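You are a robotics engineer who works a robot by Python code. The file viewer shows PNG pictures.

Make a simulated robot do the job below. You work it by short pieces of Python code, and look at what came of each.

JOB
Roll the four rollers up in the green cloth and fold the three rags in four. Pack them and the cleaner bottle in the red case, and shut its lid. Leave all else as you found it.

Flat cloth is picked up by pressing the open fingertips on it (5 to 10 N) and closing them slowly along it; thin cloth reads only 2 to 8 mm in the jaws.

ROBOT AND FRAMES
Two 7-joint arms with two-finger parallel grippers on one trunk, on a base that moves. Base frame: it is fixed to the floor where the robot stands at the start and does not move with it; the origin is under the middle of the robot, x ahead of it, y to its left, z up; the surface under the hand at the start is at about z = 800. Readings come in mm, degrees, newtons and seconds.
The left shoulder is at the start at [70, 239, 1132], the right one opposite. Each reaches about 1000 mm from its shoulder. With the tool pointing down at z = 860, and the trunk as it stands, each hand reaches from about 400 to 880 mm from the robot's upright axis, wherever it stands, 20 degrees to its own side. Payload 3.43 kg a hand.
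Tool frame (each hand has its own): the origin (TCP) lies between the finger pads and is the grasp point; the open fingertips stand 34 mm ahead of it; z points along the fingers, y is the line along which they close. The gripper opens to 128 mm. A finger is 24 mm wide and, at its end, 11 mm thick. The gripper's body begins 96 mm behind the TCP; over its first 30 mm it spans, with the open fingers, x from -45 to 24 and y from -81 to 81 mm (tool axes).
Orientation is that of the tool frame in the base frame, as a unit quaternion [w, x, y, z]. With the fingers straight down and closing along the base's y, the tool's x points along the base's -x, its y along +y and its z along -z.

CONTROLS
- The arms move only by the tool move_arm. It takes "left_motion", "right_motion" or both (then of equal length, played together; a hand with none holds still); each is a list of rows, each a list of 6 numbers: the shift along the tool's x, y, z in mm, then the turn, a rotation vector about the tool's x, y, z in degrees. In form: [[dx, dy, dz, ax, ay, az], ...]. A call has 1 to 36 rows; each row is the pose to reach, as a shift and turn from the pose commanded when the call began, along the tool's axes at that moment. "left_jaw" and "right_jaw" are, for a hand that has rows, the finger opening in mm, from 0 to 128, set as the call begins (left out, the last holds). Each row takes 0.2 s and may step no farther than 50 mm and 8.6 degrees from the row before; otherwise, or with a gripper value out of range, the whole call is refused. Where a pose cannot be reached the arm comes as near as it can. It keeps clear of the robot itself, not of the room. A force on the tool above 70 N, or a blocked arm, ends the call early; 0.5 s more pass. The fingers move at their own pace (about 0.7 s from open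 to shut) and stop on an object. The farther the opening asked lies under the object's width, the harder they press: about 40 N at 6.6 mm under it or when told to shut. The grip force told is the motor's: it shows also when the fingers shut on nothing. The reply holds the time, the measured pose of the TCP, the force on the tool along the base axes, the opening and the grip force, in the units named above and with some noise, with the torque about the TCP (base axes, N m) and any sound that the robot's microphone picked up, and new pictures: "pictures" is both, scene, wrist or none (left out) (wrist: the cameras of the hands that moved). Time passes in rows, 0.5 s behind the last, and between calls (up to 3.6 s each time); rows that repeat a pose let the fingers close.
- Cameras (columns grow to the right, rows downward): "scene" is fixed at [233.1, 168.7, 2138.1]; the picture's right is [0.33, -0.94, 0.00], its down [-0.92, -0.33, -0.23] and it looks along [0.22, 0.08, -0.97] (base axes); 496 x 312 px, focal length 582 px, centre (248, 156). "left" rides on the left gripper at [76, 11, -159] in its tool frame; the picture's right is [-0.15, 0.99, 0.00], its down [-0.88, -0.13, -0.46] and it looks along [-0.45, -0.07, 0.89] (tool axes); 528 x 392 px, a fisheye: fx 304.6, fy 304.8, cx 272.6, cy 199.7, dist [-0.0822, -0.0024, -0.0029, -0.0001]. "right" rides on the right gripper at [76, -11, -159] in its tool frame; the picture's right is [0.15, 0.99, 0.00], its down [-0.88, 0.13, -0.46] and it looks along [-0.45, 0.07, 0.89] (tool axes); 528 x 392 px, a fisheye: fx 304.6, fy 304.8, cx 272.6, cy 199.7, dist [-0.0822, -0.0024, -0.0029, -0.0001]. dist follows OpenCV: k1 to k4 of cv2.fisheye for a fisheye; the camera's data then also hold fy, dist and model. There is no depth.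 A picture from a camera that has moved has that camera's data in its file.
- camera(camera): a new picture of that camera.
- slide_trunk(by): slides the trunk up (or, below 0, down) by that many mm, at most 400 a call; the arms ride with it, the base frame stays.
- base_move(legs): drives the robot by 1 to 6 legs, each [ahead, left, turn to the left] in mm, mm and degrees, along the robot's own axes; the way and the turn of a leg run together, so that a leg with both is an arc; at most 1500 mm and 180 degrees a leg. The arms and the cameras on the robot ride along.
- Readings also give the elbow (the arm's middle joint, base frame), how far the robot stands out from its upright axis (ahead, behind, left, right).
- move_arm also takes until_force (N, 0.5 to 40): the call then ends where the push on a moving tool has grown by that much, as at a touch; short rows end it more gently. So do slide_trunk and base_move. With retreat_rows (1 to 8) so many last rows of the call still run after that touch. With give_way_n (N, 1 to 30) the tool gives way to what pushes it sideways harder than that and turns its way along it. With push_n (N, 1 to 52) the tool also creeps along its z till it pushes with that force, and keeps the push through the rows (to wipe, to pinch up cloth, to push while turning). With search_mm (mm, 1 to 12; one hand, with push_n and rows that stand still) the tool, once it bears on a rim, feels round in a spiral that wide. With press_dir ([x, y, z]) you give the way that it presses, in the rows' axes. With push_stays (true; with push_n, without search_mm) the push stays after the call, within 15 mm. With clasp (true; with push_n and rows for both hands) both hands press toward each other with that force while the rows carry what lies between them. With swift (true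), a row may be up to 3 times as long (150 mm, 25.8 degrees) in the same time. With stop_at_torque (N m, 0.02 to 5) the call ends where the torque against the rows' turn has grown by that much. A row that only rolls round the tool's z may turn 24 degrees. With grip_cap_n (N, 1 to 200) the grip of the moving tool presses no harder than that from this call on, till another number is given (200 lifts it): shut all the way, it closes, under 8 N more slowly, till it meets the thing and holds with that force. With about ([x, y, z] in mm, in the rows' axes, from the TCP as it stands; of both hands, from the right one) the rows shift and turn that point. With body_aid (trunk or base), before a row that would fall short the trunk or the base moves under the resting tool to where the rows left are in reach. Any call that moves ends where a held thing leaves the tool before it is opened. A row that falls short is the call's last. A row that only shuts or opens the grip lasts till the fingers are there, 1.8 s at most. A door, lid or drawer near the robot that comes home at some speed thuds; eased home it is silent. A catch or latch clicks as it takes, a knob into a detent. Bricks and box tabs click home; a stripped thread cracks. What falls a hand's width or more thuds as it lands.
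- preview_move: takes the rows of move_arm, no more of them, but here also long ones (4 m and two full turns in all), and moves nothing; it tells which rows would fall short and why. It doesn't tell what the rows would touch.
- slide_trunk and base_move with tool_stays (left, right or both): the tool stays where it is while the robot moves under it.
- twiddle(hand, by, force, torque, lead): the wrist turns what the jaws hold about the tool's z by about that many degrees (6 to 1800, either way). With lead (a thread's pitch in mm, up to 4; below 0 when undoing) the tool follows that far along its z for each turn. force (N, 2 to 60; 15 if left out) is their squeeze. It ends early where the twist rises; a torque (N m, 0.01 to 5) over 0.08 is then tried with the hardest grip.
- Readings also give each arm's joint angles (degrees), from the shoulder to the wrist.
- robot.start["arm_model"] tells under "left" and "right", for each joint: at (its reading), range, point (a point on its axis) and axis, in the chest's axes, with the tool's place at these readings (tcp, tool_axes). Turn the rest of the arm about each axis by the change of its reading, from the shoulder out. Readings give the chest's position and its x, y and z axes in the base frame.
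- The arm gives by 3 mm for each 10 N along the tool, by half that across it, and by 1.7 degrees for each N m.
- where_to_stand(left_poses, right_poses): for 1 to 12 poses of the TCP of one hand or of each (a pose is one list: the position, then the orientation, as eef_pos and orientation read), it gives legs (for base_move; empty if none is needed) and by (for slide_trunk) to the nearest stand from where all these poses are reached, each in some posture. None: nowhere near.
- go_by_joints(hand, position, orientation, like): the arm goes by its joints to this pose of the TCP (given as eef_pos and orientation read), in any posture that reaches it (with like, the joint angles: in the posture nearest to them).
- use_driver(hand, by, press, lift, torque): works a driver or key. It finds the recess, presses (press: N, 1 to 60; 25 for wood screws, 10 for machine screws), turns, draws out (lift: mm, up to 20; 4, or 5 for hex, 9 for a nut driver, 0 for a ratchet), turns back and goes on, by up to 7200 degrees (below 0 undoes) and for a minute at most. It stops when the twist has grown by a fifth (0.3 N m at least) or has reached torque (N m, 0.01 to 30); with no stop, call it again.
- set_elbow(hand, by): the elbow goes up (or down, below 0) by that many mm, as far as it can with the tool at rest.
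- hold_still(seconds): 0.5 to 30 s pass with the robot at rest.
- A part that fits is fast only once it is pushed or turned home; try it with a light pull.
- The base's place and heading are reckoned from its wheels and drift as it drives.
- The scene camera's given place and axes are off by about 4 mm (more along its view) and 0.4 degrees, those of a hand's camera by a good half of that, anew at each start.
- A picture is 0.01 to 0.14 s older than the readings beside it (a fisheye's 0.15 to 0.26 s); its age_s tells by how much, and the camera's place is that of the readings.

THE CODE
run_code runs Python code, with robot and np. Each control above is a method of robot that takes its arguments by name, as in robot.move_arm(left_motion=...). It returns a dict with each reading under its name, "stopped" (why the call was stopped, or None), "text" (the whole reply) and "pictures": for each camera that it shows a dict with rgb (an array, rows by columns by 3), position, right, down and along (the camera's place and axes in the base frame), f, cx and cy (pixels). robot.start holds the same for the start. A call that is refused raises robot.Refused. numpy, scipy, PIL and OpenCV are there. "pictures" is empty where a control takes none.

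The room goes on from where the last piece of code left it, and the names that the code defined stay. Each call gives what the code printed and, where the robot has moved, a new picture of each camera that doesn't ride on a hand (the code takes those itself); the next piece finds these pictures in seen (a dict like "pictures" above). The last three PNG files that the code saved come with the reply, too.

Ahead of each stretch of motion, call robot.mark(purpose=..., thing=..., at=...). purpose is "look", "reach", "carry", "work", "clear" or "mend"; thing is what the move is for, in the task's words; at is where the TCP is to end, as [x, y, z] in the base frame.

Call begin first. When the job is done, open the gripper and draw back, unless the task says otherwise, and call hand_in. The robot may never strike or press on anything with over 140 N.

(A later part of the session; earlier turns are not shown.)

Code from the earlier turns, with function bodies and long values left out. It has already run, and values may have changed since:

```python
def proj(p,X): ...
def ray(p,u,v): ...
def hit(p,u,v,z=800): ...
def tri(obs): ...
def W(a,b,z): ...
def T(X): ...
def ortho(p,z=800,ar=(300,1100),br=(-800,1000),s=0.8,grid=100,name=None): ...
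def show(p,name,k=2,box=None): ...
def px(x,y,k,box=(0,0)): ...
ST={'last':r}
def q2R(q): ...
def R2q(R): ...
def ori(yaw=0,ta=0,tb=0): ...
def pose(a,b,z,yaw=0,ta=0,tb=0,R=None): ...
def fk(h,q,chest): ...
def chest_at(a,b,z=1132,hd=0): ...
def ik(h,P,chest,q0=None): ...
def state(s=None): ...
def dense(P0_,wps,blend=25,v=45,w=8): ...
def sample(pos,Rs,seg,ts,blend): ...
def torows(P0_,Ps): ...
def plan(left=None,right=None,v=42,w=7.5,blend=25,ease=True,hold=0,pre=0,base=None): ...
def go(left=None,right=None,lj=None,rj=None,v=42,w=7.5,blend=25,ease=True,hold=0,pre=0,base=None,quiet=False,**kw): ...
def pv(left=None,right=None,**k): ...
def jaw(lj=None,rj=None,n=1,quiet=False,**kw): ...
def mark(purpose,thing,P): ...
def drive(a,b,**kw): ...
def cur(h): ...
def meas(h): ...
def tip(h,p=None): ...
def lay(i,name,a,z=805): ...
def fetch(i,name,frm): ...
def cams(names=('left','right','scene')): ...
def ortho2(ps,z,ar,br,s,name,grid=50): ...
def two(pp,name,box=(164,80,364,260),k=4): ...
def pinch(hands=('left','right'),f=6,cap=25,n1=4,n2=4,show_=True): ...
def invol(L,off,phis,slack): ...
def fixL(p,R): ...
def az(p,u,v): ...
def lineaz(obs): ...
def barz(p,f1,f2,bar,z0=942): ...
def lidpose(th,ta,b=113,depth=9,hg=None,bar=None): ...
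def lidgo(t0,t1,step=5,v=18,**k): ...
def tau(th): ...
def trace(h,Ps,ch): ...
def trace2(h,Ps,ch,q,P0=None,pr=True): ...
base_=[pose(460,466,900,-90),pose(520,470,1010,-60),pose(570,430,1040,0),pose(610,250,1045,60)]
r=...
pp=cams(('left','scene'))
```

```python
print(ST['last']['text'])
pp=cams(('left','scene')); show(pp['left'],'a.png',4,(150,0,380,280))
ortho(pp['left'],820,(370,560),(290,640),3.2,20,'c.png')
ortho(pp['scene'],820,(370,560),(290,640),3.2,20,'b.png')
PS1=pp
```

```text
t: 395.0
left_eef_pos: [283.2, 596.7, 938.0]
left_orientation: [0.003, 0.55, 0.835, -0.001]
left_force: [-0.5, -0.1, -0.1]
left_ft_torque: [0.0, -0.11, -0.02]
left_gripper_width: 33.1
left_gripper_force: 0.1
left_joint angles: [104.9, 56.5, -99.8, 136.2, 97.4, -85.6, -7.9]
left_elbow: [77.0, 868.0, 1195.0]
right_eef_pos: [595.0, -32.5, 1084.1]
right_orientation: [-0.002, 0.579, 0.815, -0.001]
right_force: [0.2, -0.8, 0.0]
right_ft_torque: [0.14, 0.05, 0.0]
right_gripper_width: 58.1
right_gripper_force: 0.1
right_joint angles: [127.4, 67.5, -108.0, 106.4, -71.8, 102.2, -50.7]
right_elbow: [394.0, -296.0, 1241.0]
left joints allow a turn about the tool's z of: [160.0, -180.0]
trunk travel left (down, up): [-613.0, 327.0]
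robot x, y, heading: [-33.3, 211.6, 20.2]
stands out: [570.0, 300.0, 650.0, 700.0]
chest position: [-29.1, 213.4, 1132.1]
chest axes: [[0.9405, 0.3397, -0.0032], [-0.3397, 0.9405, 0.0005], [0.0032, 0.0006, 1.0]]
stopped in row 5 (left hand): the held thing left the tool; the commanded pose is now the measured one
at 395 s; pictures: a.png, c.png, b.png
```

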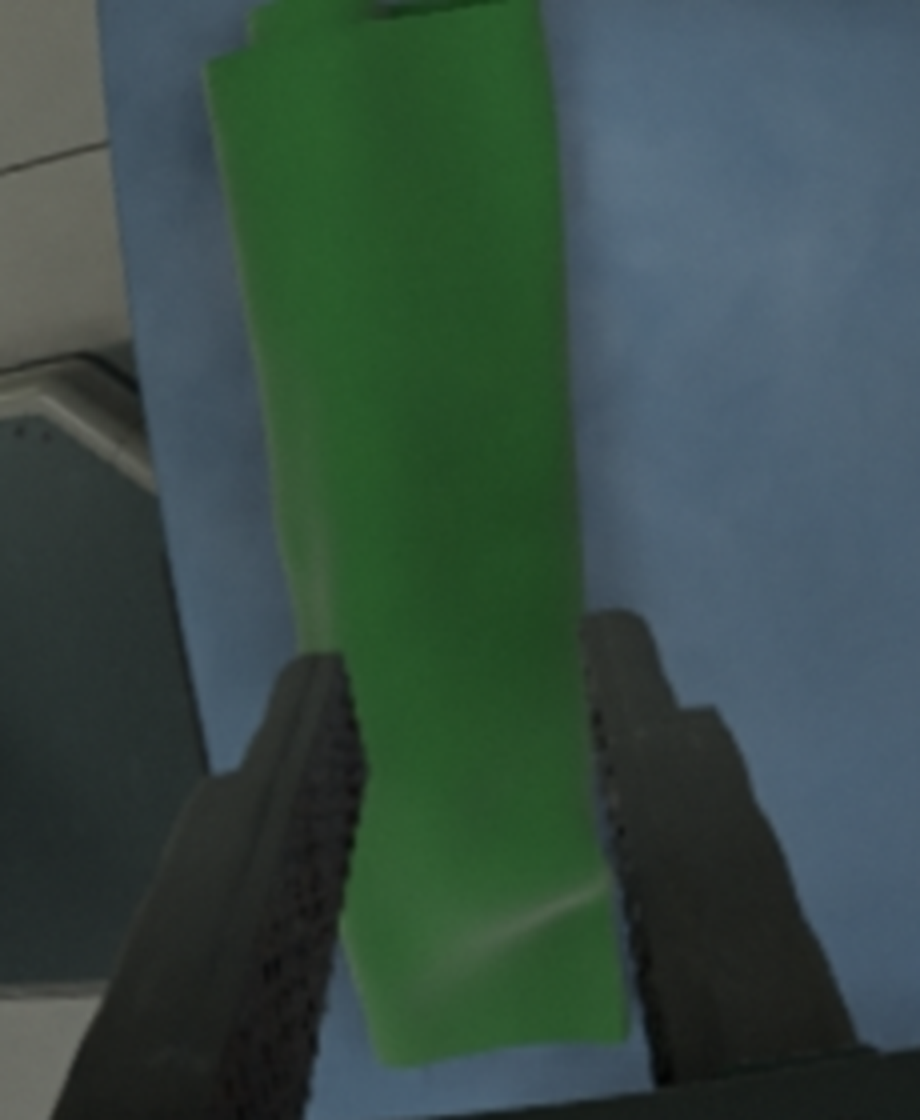

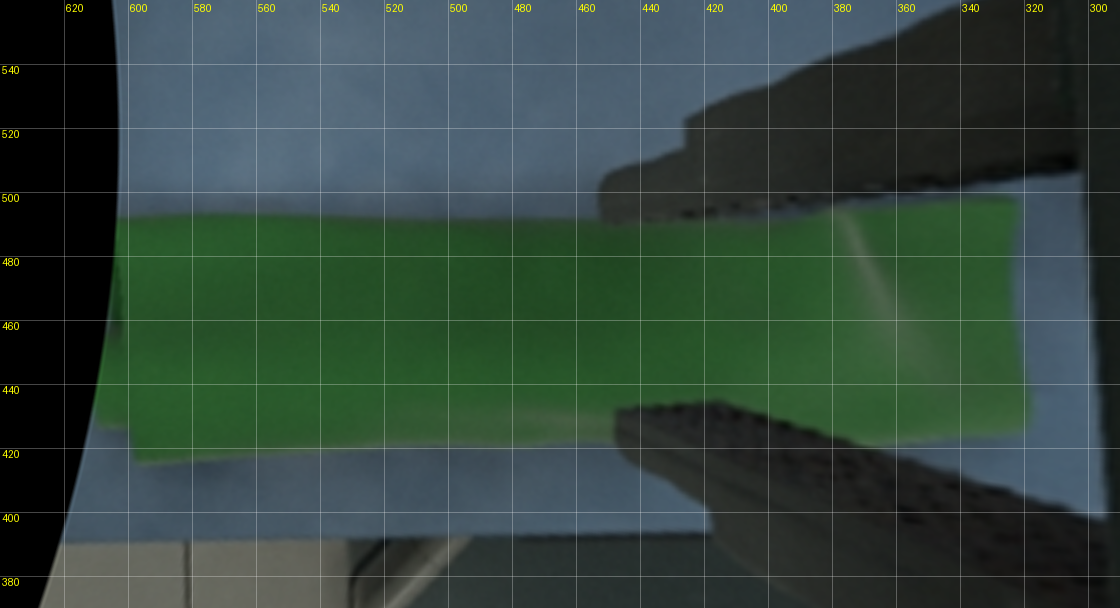

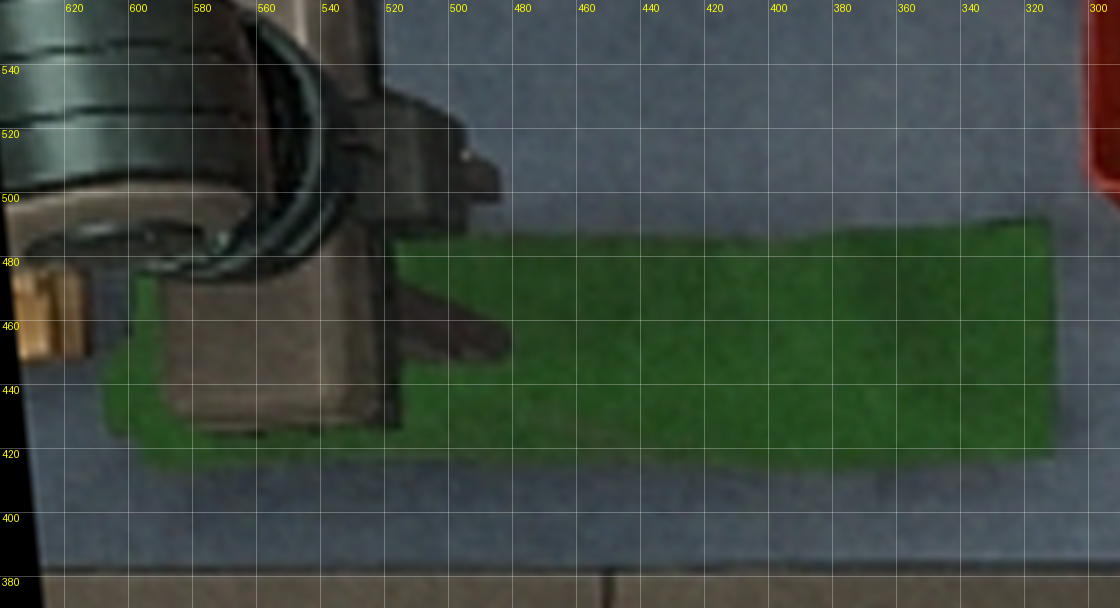

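```python
mark('mend','roll of rollers in green cloth',pose(460,466,802,-90))
go(left=[pose(461,466,868,-90),pose(460,466,809,-90)],lj=98,v=24,pre=1)
go(left=[pose(460,466,802,-90)],v=5,ease=False,until_force=5)
pp=cams(('left',)); show(pp['left'],'a.png',2)
```

```text
t 397.1 stopped None base [ 39.4 210.6] 0.7 chest z 1131.9
left tip [459.9 466.  809.1] z [-0. -0. -1.] y [ 1.  0. -0.] F [ 1.1 -0.4  0.7] w 98.0 gf 0.0 q [94, 56, -106, 137, 83, -80, -9] el [ 374.  789. 1144.]
right tip [ 549.8 -229.6 1050. ] z [-0.  0. -1.] y [ 1.   -0.01 -0.  ] F [ 0.3 -0.7 -0.1] w 58.1 gf 0.0 q [127, 68, -108, 106, -72, 102, -51] el [ 272. -411. 1241.]
  > left joints allow a turn about the tool's z of: [160.0, -180.0]
t 398.0 stopped None base [ 39.4 210.6] 0.7 chest z 1131.9
left tip [460.7 466.6 801.9] z [ 0.01  0.01 -1.  ] y [ 1.   -0.    0.01] F [-0.1  0.1  0.4] w 98.0 gf 0.0 q [94, 55, -106, 137, 81, -80, -8] el [ 377.  787. 1140.]
right tip [ 549.9 -229.5 1050. ] z [-0.  0. -1.] y [ 1.   -0.01 -0.  ] F [ 0.2 -1.   0. ] w 58.1 gf 0.1 q [127, 68, -108, 106, -72, 102, -51] el [ 272. -411. 1241.]
  > left joints allow a turn about the tool's z of: [160.0, -180.0]
at 398 s; pictures: scene, a.png
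```

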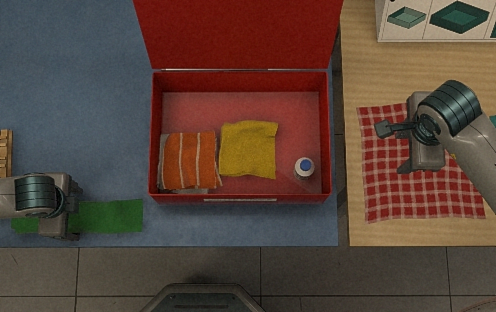

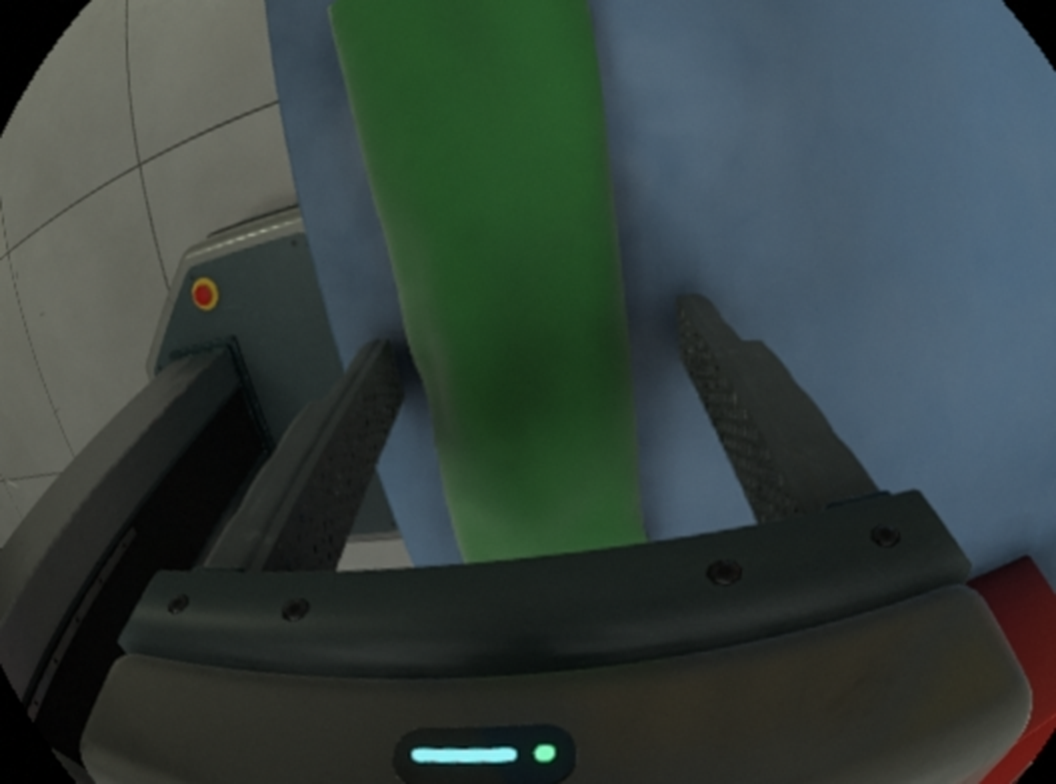

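```python
jaw(lj=0,n=6,grip_cap_n=18)
pp=cams(('left','scene')); show(pp['left'],'a.png',2); ortho(pp['scene'],820,(370,560),(290,640),3.2,20,'b.png')
```

```text
t 401.8 stopped None base [ 39.4 210.6] 0.7 chest z 1131.9
left tip [461.  466.2 803.9] z [ 0.01  0.   -1.  ] y [ 1.   -0.    0.01] F [0.9 1.4 5.2] w 48.8 gf 15.1 q [94, 55, -106, 137, 81, -80, -8] el [ 376.  788. 1140.]
right tip [ 549.7 -229.7 1049.9] z [-0.  0. -1.] y [ 1.   -0.01 -0.  ] F [ 0.3 -0.7  0.2] w 58.1 gf 0.1 q [127, 68, -108, 106, -72, 102, -51] el [ 273. -411. 1241.]
  > left joints allow a turn about the tool's z of: [160.0, -180.0]
at 402 s; pictures: scene, a.png, b.png
```

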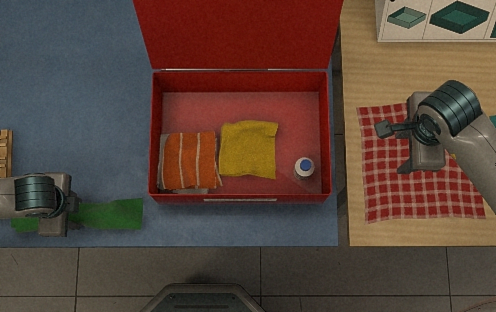

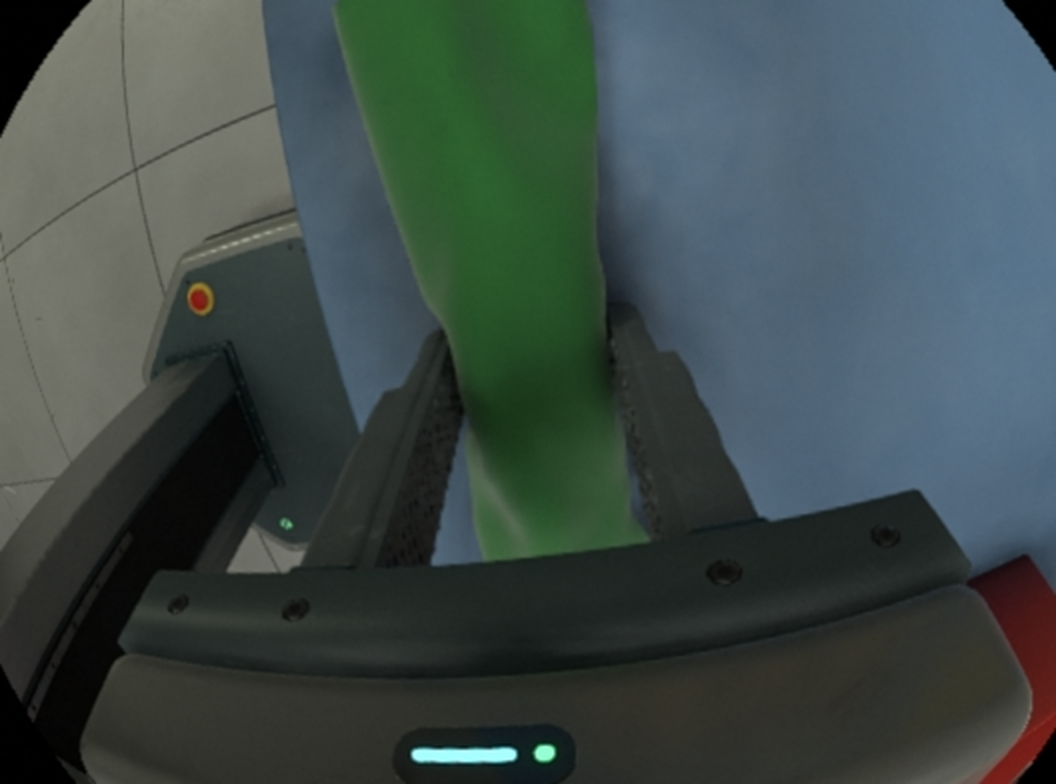

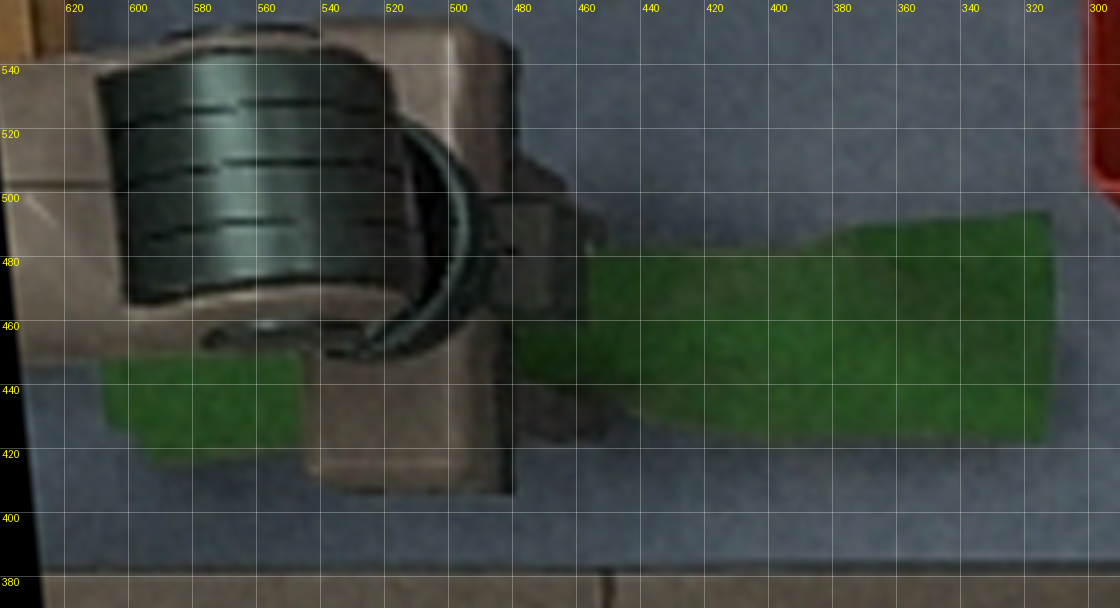

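```python
go(left=[pose(460,466,826,-90)],v=5,hold=2)
print(ST['last']['left_ft_torque'])
pp=cams(('left','scene')); show(pp['left'],'a.png',2); ortho(pp['scene'],840,(370,560),(290,640),3.2,20,'b.png')
import os; print(os.listdir('.'))
```

```text
t 404.9 stopped None base [ 39.4 210.6] 0.7 chest z 1131.9
left tip [458.9 466.2 825.8] z [-0.01  0.   -1.  ] y [ 1.   -0.01 -0.01] F [-0.3 -0.3 -4.1] w 47.9 gf 14.9 q [96, 56, -104, 137, 86, -81, -9] el [ 373.  790. 1151.]
right tip [ 549.8 -229.2 1050.2] z [-0.  0. -1.] y [ 1.   -0.01 -0.  ] F [ 0.7 -0.7  0.3] w 58.1 gf 0.1 q [127, 68, -108, 106, -72, 102, -51] el [ 272. -411. 1241.]
  > left joints allow a turn about the tool's z of: [160.0, -180.0]
[0.08, -0.09, -0.02]
['now.json', '.link', 'o_scene.png', 'l2.png', '.new', 'floor.png', 'a.png', '.mark', 'o_left.png', 'c.png', 'scene.png', '.shown', 'lab.png', 'printed.txt', 'left.png', 'pics', 'o_right.png', 'b.png', 'right.png']
at 405 s; pictures: scene, a.png, b.png
```

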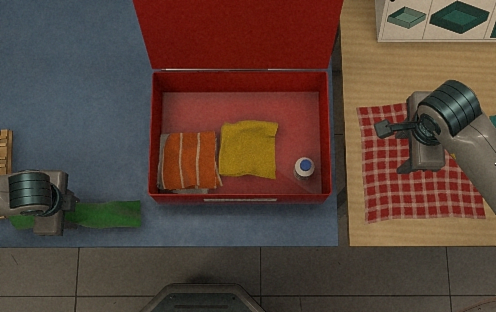

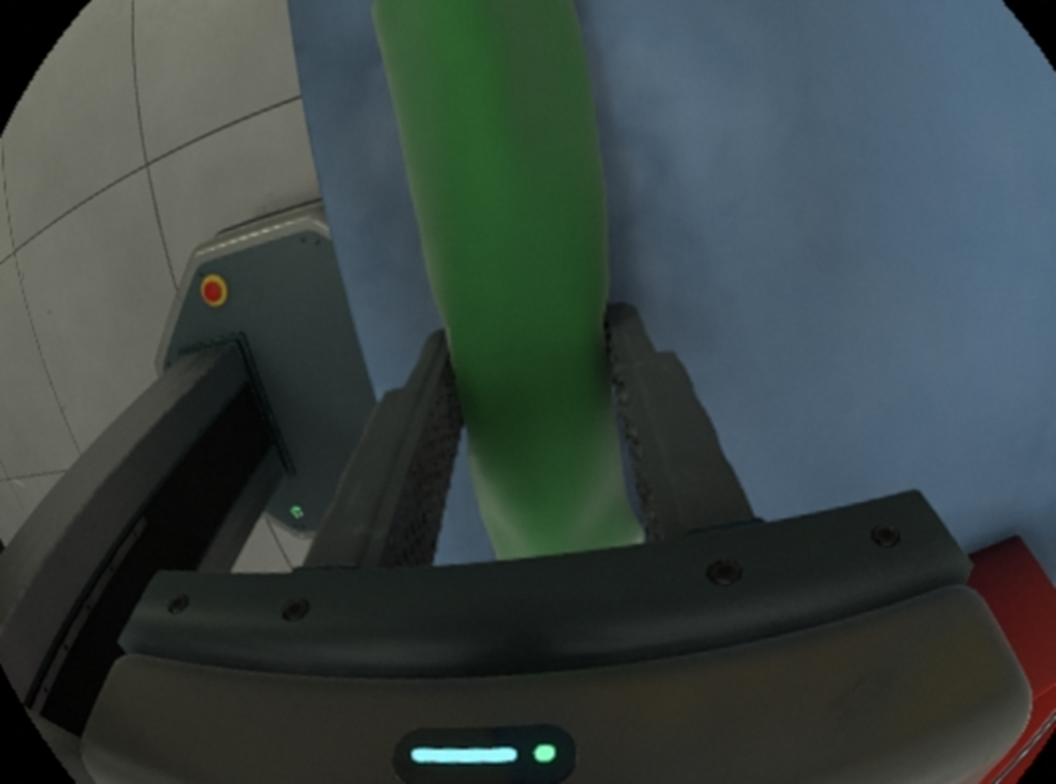

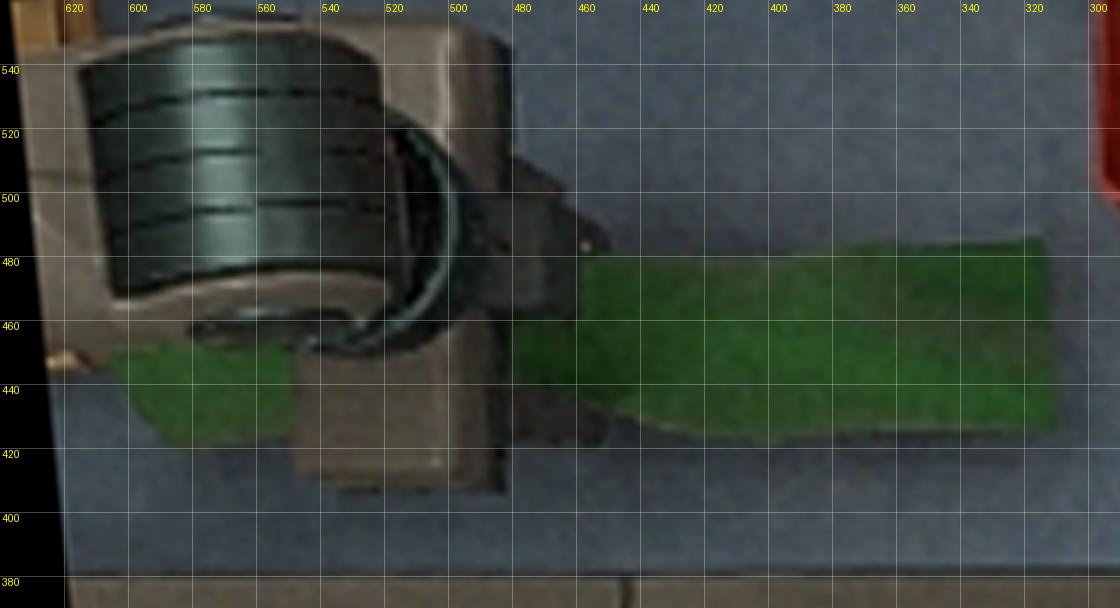

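```python
mark('carry','roll of rollers in green cloth',pose(715,97,813,88,18))
r=go(left=[pose(466,466,872,-87),pose(525,465,920,-45),pose(565,462,970,10),pose(595,440,1015,55)],v=18,w=7,blend=25)
print(ST['last']['left_ft_torque'])
pp=cams(('left','scene')); show(pp['left'],'a.png',2); show(pp['scene'],'b.png',5,(0,50,180,250))
```

```text
t 410.4 stopped None base [ 39.4 210.6] 0.7 chest z 1131.8
left tip [ 594.8  441.2 1013.9] z [ 0. -0. -1.] y [-0.82  0.57 -0.  ] F [-0.6  0.2 -2.7] w 44.1 gf 15.8 q [117, 44, -103, 109, 110, -89, 118] el [ 405.  726. 1277.]
right tip [ 549.7 -229.5 1050. ] z [-0.  0. -1.] y [ 1.   -0.01 -0.  ] F [ 0.2 -0.2 -0.1] w 58.1 gf 0.0 q [128, 68, -108, 106, -72, 102, -51] el [ 272. -411. 1241.]
  > left joints allow a turn about the tool's z of: [290.0, -60.0]
[0.0, -0.11, -0.02]
at 410 s; pictures: scene, a.png, b.png
```

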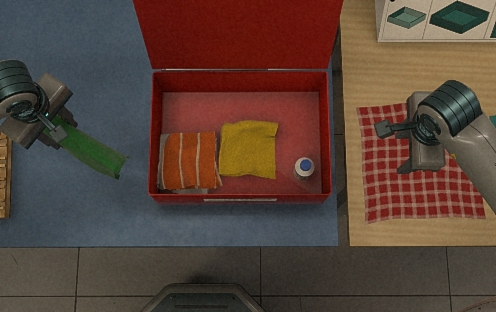

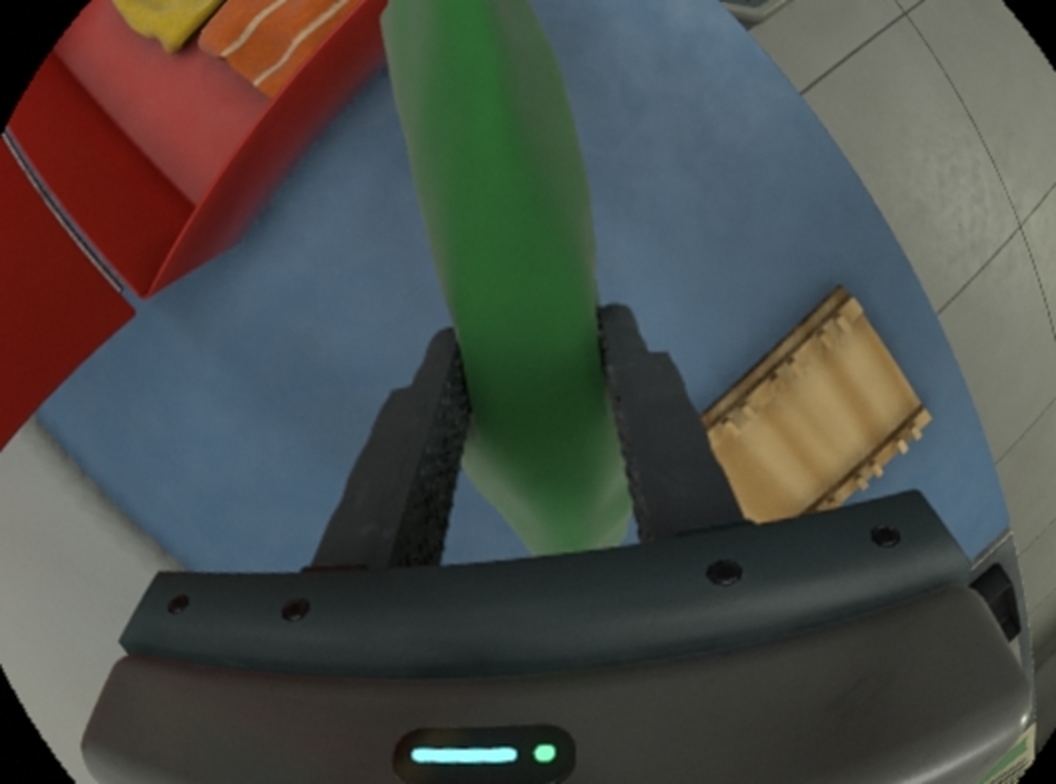

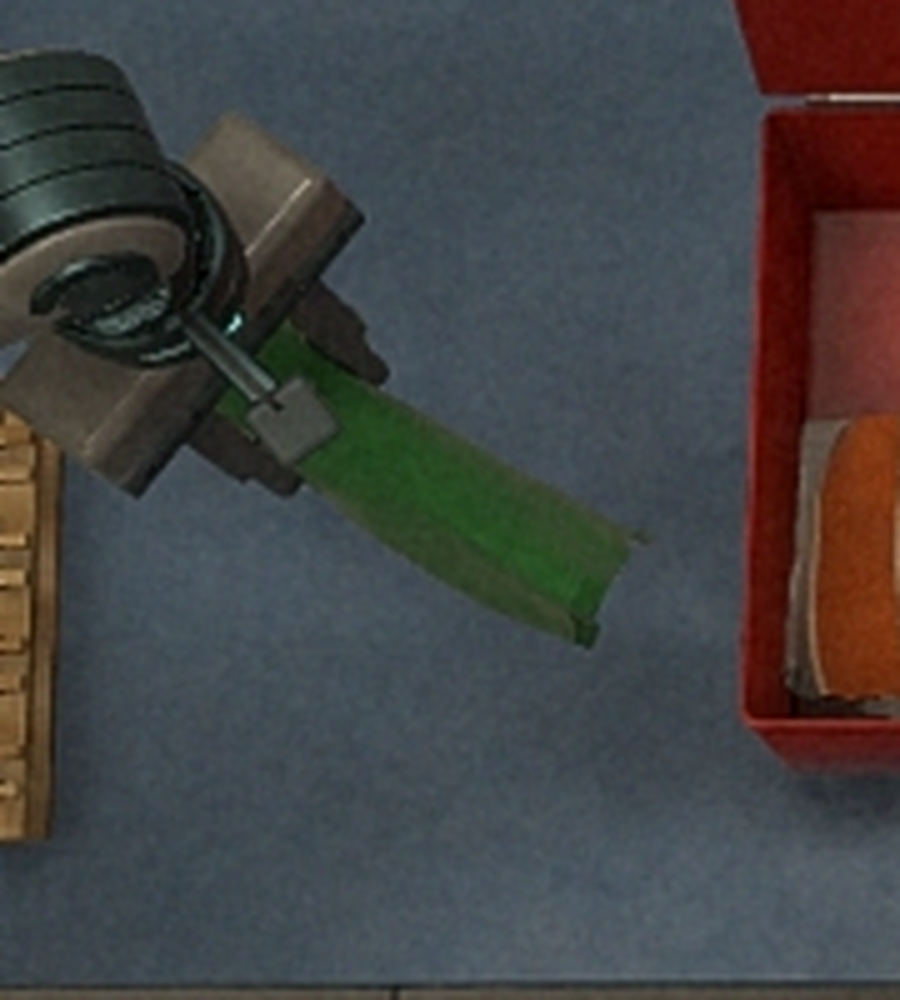

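```python
r=go(left=[pose(620,335,1028,80),pose(642,105,1022,88),pose(647,97,960,88),pose(648,97,892,88)],v=30,w=7,blend=35)
pp=cams(('left','scene')); show(pp['left'],'a.png',2); show(pp['scene'],'b.png',5,(140,50,340,220))
```

```text
t 415.6 stopped None base [ 39.4 210.6] 0.7 chest z 1132.1
left tip [648.5  96.5 890.7] z [ 0. -0. -1.] y [-1.    0.04 -0.  ] F [-0.3  0.1 -2.8] w 43.9 gf 16.2 q [106, -2, -109, 78, 110, -75, 162] el [ 523.  406. 1238.]
right tip [ 549.8 -230.1 1049.7] z [-0.  0. -1.] y [ 1.   -0.01 -0.  ] F [ 0.4 -0.  -0.2] w 58.1 gf 0.1 q [128, 68, -108, 107, -72, 102, -50] el [ 272. -411. 1242.]
  > left joints allow a turn about the tool's z of: [330.0, -10.0]
at 416 s; pictures: scene, a.png, b.png
```

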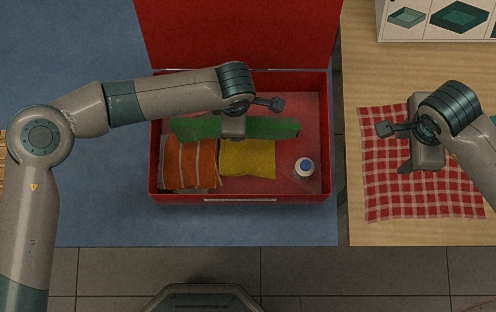

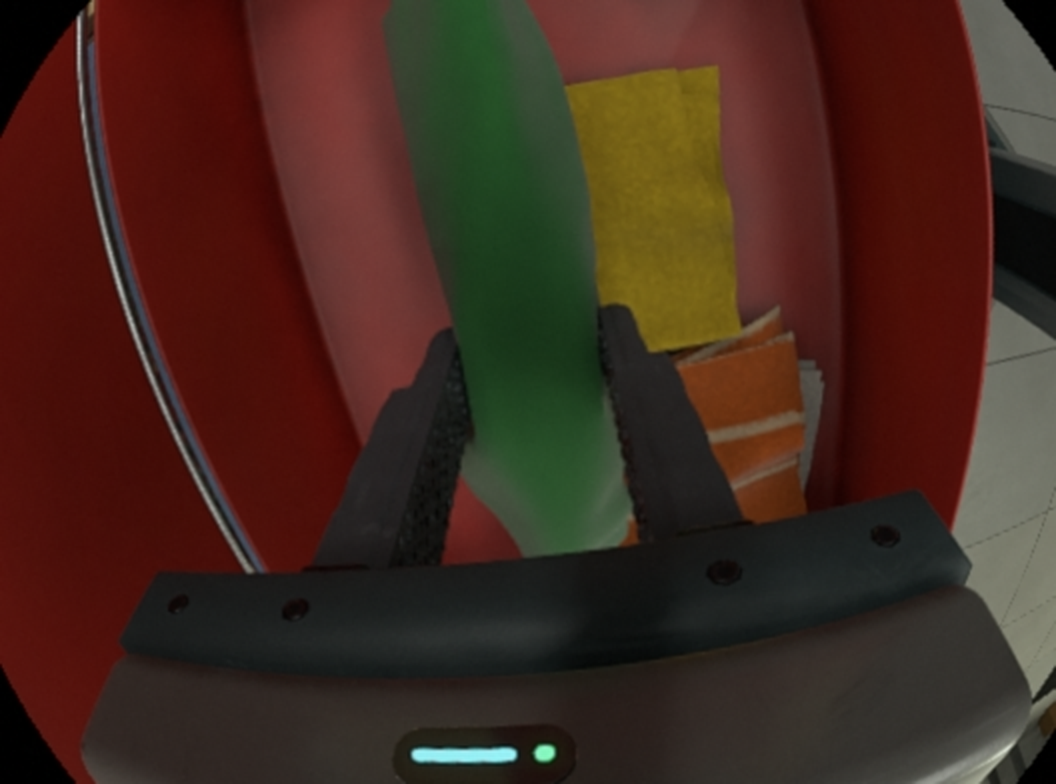

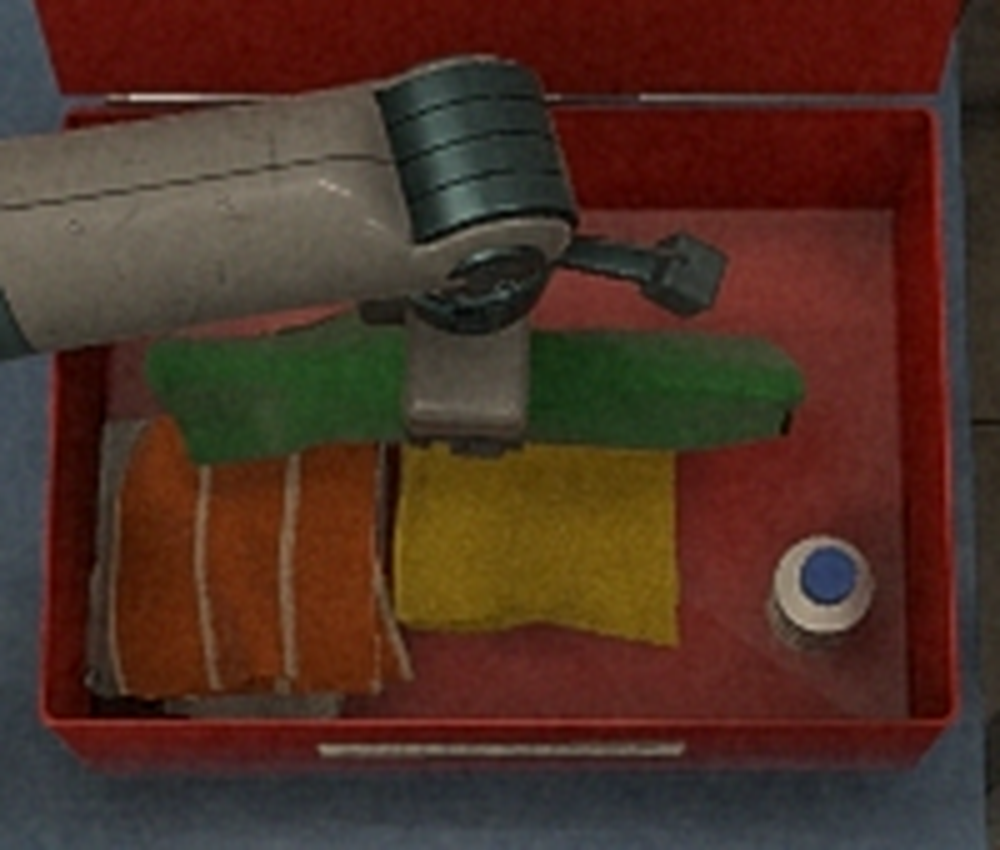

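```python
Pp=[pose(651,97,864,88,0),pose(672,97,849,88,5),pose(697,97,840,87,12),pose(713,97,833,86,18)]
r=robot.preview_move(**plan(Pp+[pose(716,97,810,86,18)],v=16)); print(r['text'])
if 'every row' in r['text']:
    go(left=Pp,v=15,w=4,blend=10)
    pp=cams(('left','scene')); show(pp['left'],'a.png',2); show(pp['scene'],'b.png',5,(140,50,340,220))
```

```text
every row is in reach
t 417.8 stopped None base [ 39.4 210.6] 0.7 chest z 1132.0
left tip [712.7  97.1 831.8] z [ 0.3   0.   -0.95] y [-0.95  0.07 -0.3 ] F [-0.1 -0.4 -4.5] w 43.3 gf 15.4 q [104, -4, -118, 81, 91, -62, 172] el [ 525.  393. 1224.]
right tip [ 550.  -230.1 1049.7] z [-0.  0. -1.] y [ 1.   -0.01 -0.  ] F [ 0.2 -0.3 -0.4] w 58.1 gf 0.1 q [128, 68, -108, 107, -72, 102, -50] el [ 272. -411. 1242.]
  > left joints allow a turn about the tool's z of: [340.0, 0.0]
at 418 s; pictures: scene, a.png, b.png
```

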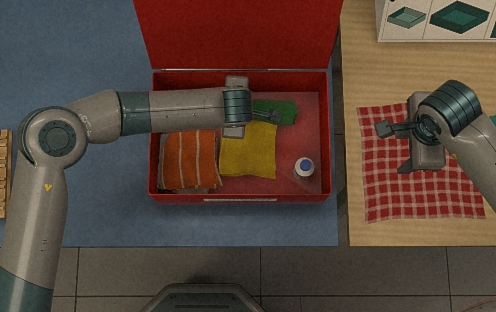

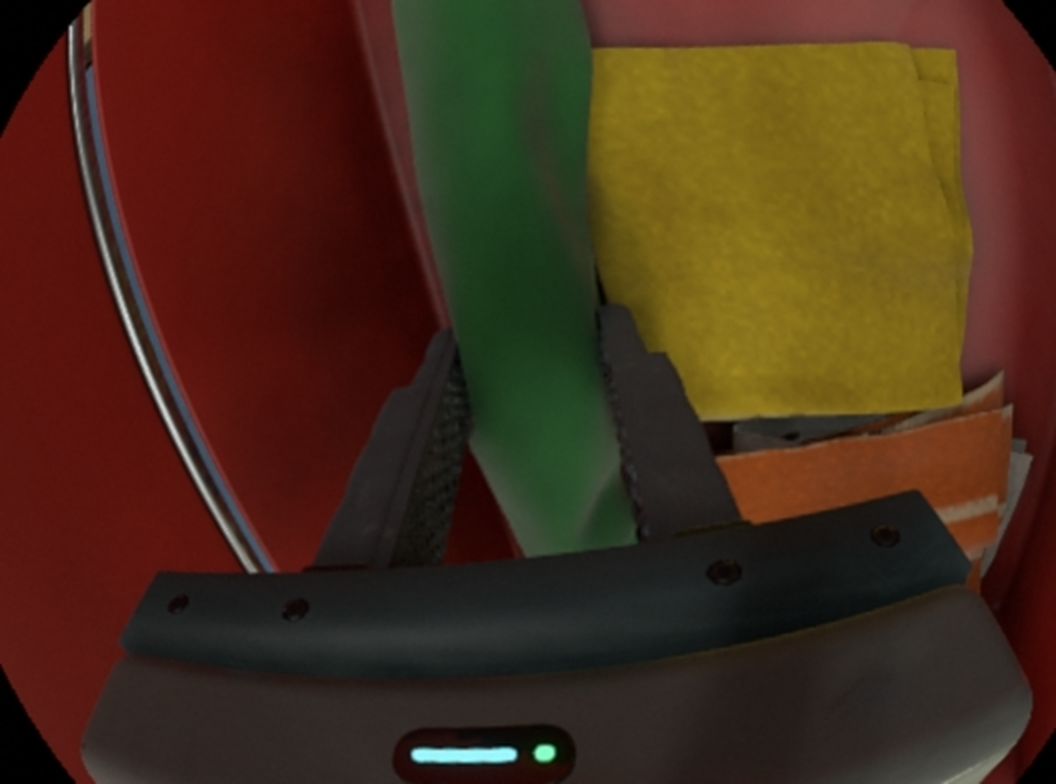

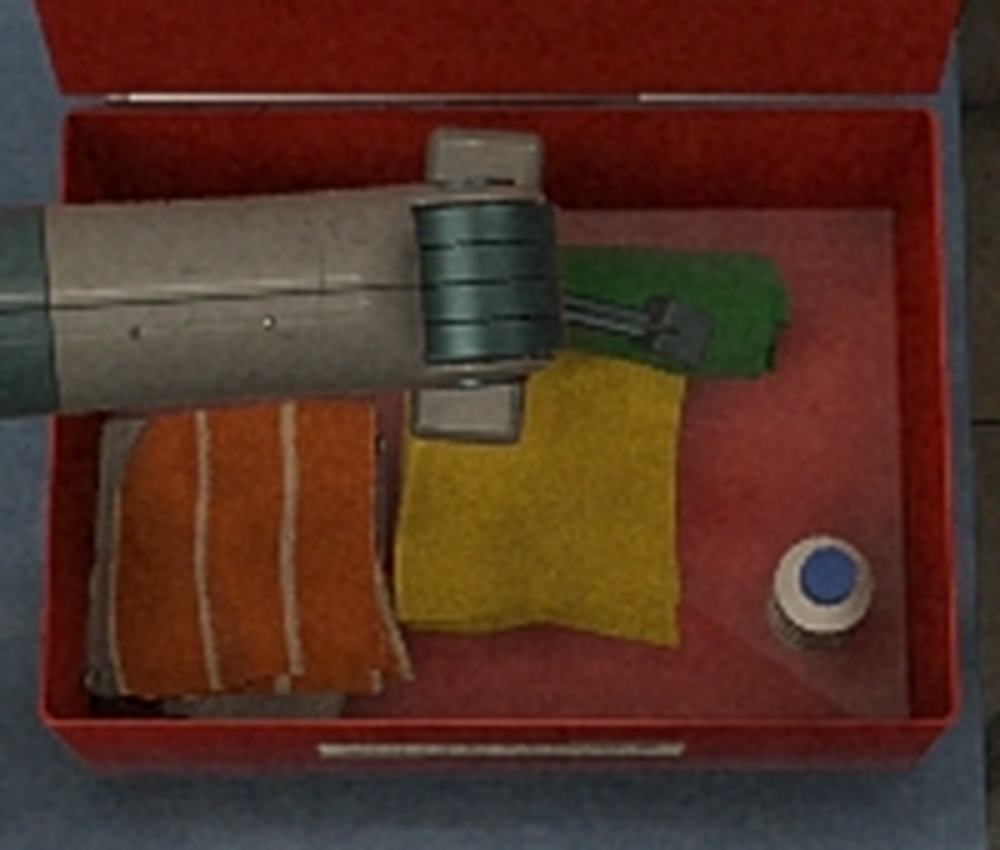

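```python
go(left=[pose(717,97,812,85,17.5)],v=5,ease=False,until_force=6)
pp=cams(('left','scene')); show(pp['left'],'a.png',2); show(pp['scene'],'b.png',5,(140,50,340,220))
```

```text
t 422.4 stopped stopped in row 5 (left hand): the force on the tool changed by as much as was asked; the commanded pose now lies on the row's line, as far along as the tool got base [ 39.4 210.6] 0.7 chest z 1131.6
left tip [714.5  97.1 823.3] z [ 0.31  0.01 -0.95] y [-0.95  0.08 -0.3 ] F [ 0.8  0.  -2.7] w 43.1 gf 14.9 q [104, -5, -119, 80, 91, -62, 171] el [ 526.  390. 1220.]
right tip [ 550.3 -230.1 1049.4] z [-0.  0. -1.] y [ 1.   -0.01 -0.  ] F [ 0.1 -0.3  0.5] w 58.1 gf 0.0 q [128, 67, -108, 107, -72, 102, -50] el [ 274. -410. 1242.]
  > left joints allow a turn about the tool's z of: [340.0, 0.0]
  > stopped in row 5 (left hand): the force on the tool changed by as much as was asked; the commanded pose now lies on the row's line, as far along as the tool got
at 422 s; pictures: scene, a.png, b.png
```

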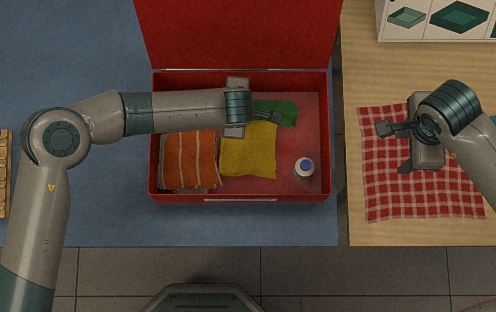

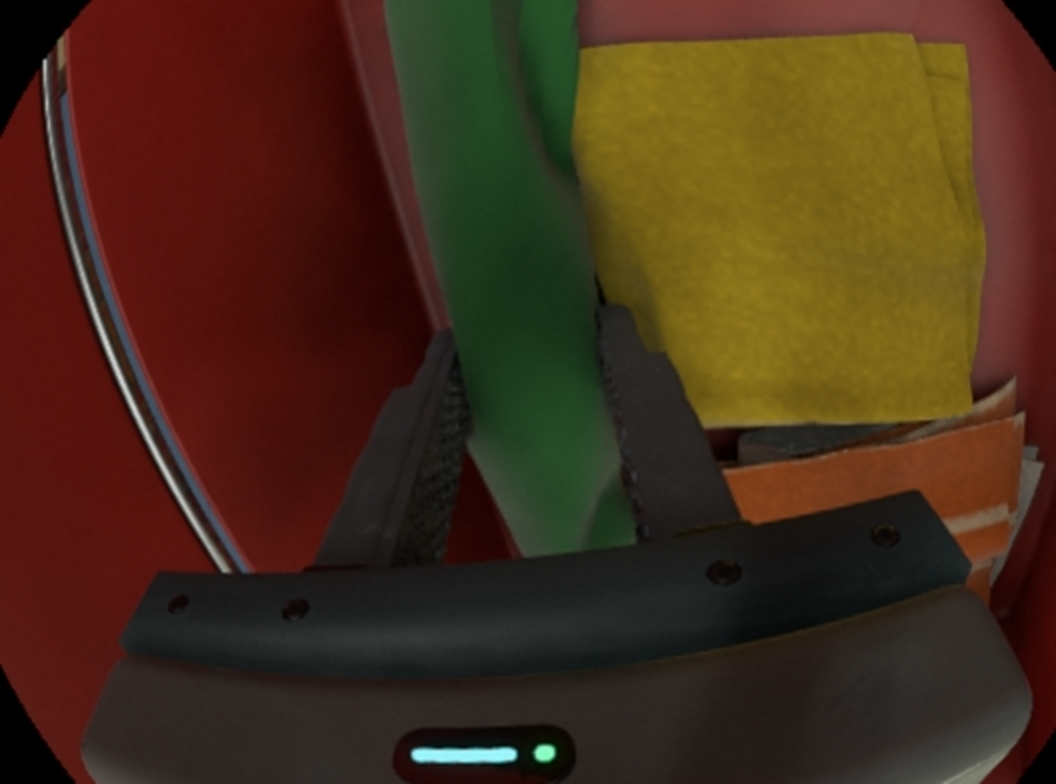

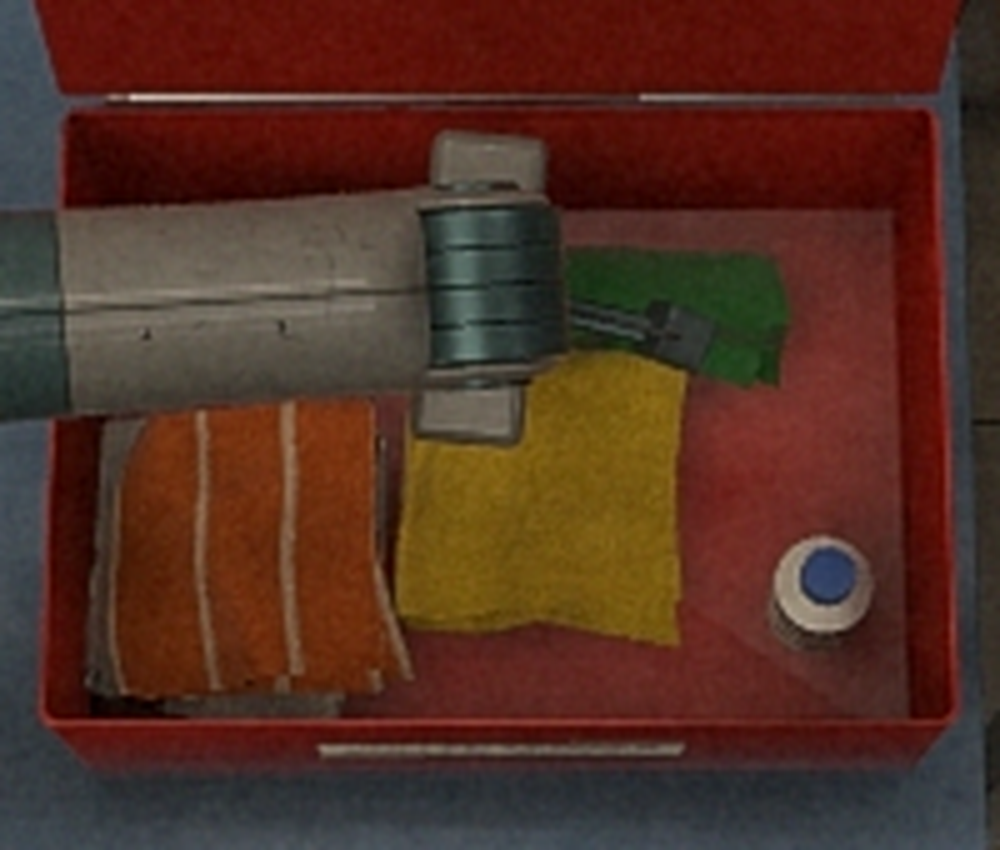

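```python
mark('clear','roll of rollers in green cloth',pose(660,97,990,85,12))
go(left=[pose(715.5,97,821,85,17.5)],lj=54,v=2,ease=False,hold=2)
pp=cams(('left','scene')); show(pp['left'],'a.png',2); show(pp['scene'],'b.png',5,(140,50,340,220))
```

```text
t 423.3 stopped None base [ 39.4 210.6] 0.7 chest z 1131.8
left tip [716.3  97.3 819.8] z [ 0.3  -0.01 -0.96] y [-0.95  0.09 -0.3 ] F [ 0.1  0.5 -0.7] w 54.1 gf 0.1 q [103, -4, -118, 80, 91, -61, 170] el [ 527.  394. 1215.]
right tip [ 549.9 -230.  1049.7] z [-0.  0. -1.] y [ 1.   -0.01 -0.  ] F [ 0.4 -0.3  0.1] w 58.1 gf 0.0 q [128, 68, -108, 107, -72, 102, -50] el [ 272. -411. 1242.]
  > left joints allow a turn about the tool's z of: [340.0, 0.0]
at 423 s; pictures: scene, a.png, b.png
```

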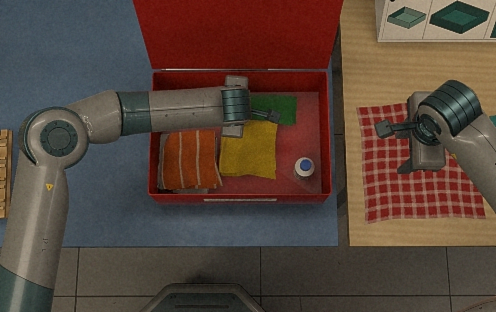

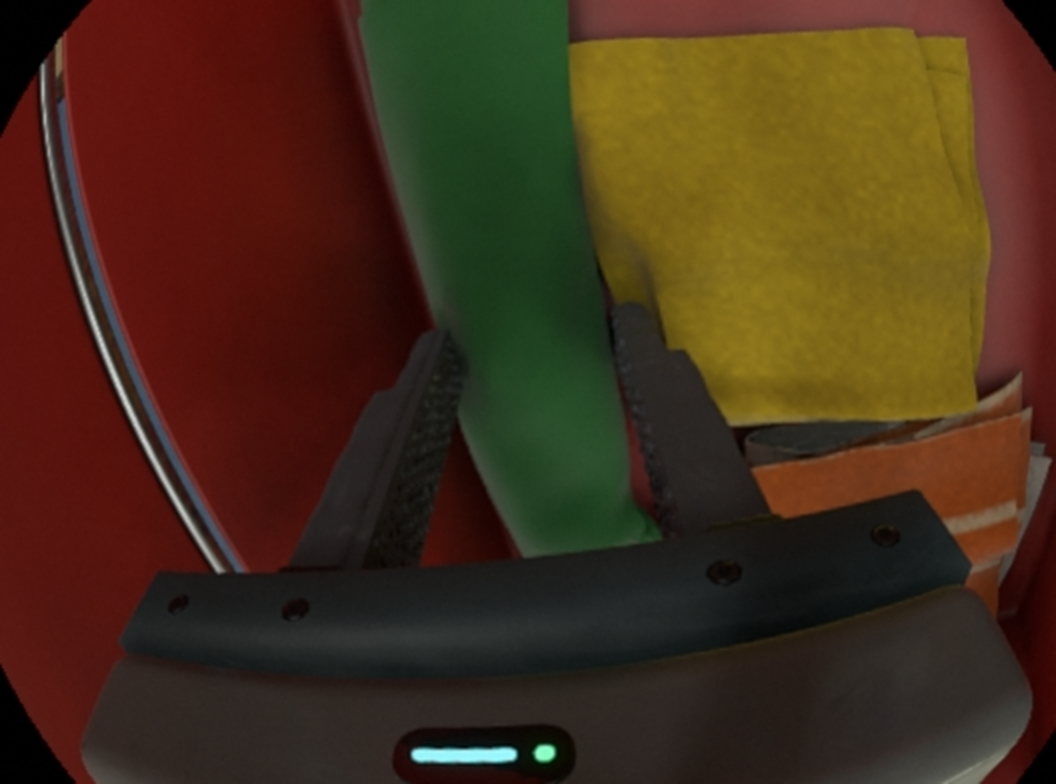

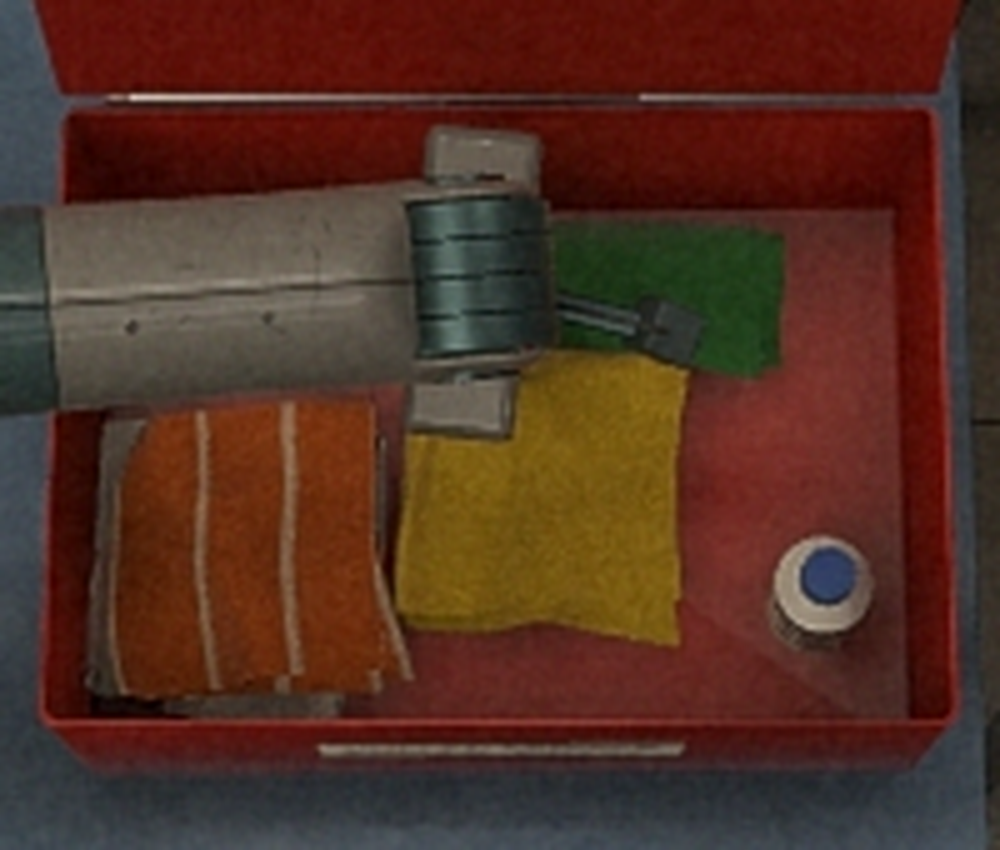

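```python
go(left=[pose(716,97,850,85,16),pose(700,100,905,84,11),pose(668,110,975,82,4)],lj=58,v=22,blend=15)
pp=cams(('left','scene')); show(pp['left'],'a.png',2); show(pp['scene'],'b.png',5,(140,50,340,220))
ortho(pp['left'],825,(620,790),(-110,290),3,20,'c.png')
```

```text
t 425.6 stopped None base [ 39.4 210.6] 0.7 chest z 1131.8
left tip [667.  109.7 974.2] z [ 0.08  0.01 -1.  ] y [-0.99  0.14 -0.08] F [-0.1 -0.4 -0.5] w 58.1 gf 0.0 q [113, 0, -106, 77, 112, -79, 154] el [ 508.  418. 1289.]
right tip [ 550.  -230.1 1049.6] z [-0.  0. -1.] y [ 1.   -0.01 -0.  ] F [ 0.6 -1.2  0.3] w 58.1 gf 0.1 q [128, 68, -108, 107, -72, 102, -50] el [ 272. -411. 1241.]
  > left joints allow a turn about the tool's z of: [330.0, -20.0]
at 426 s; pictures: scene, a.png, b.png, c.png
```

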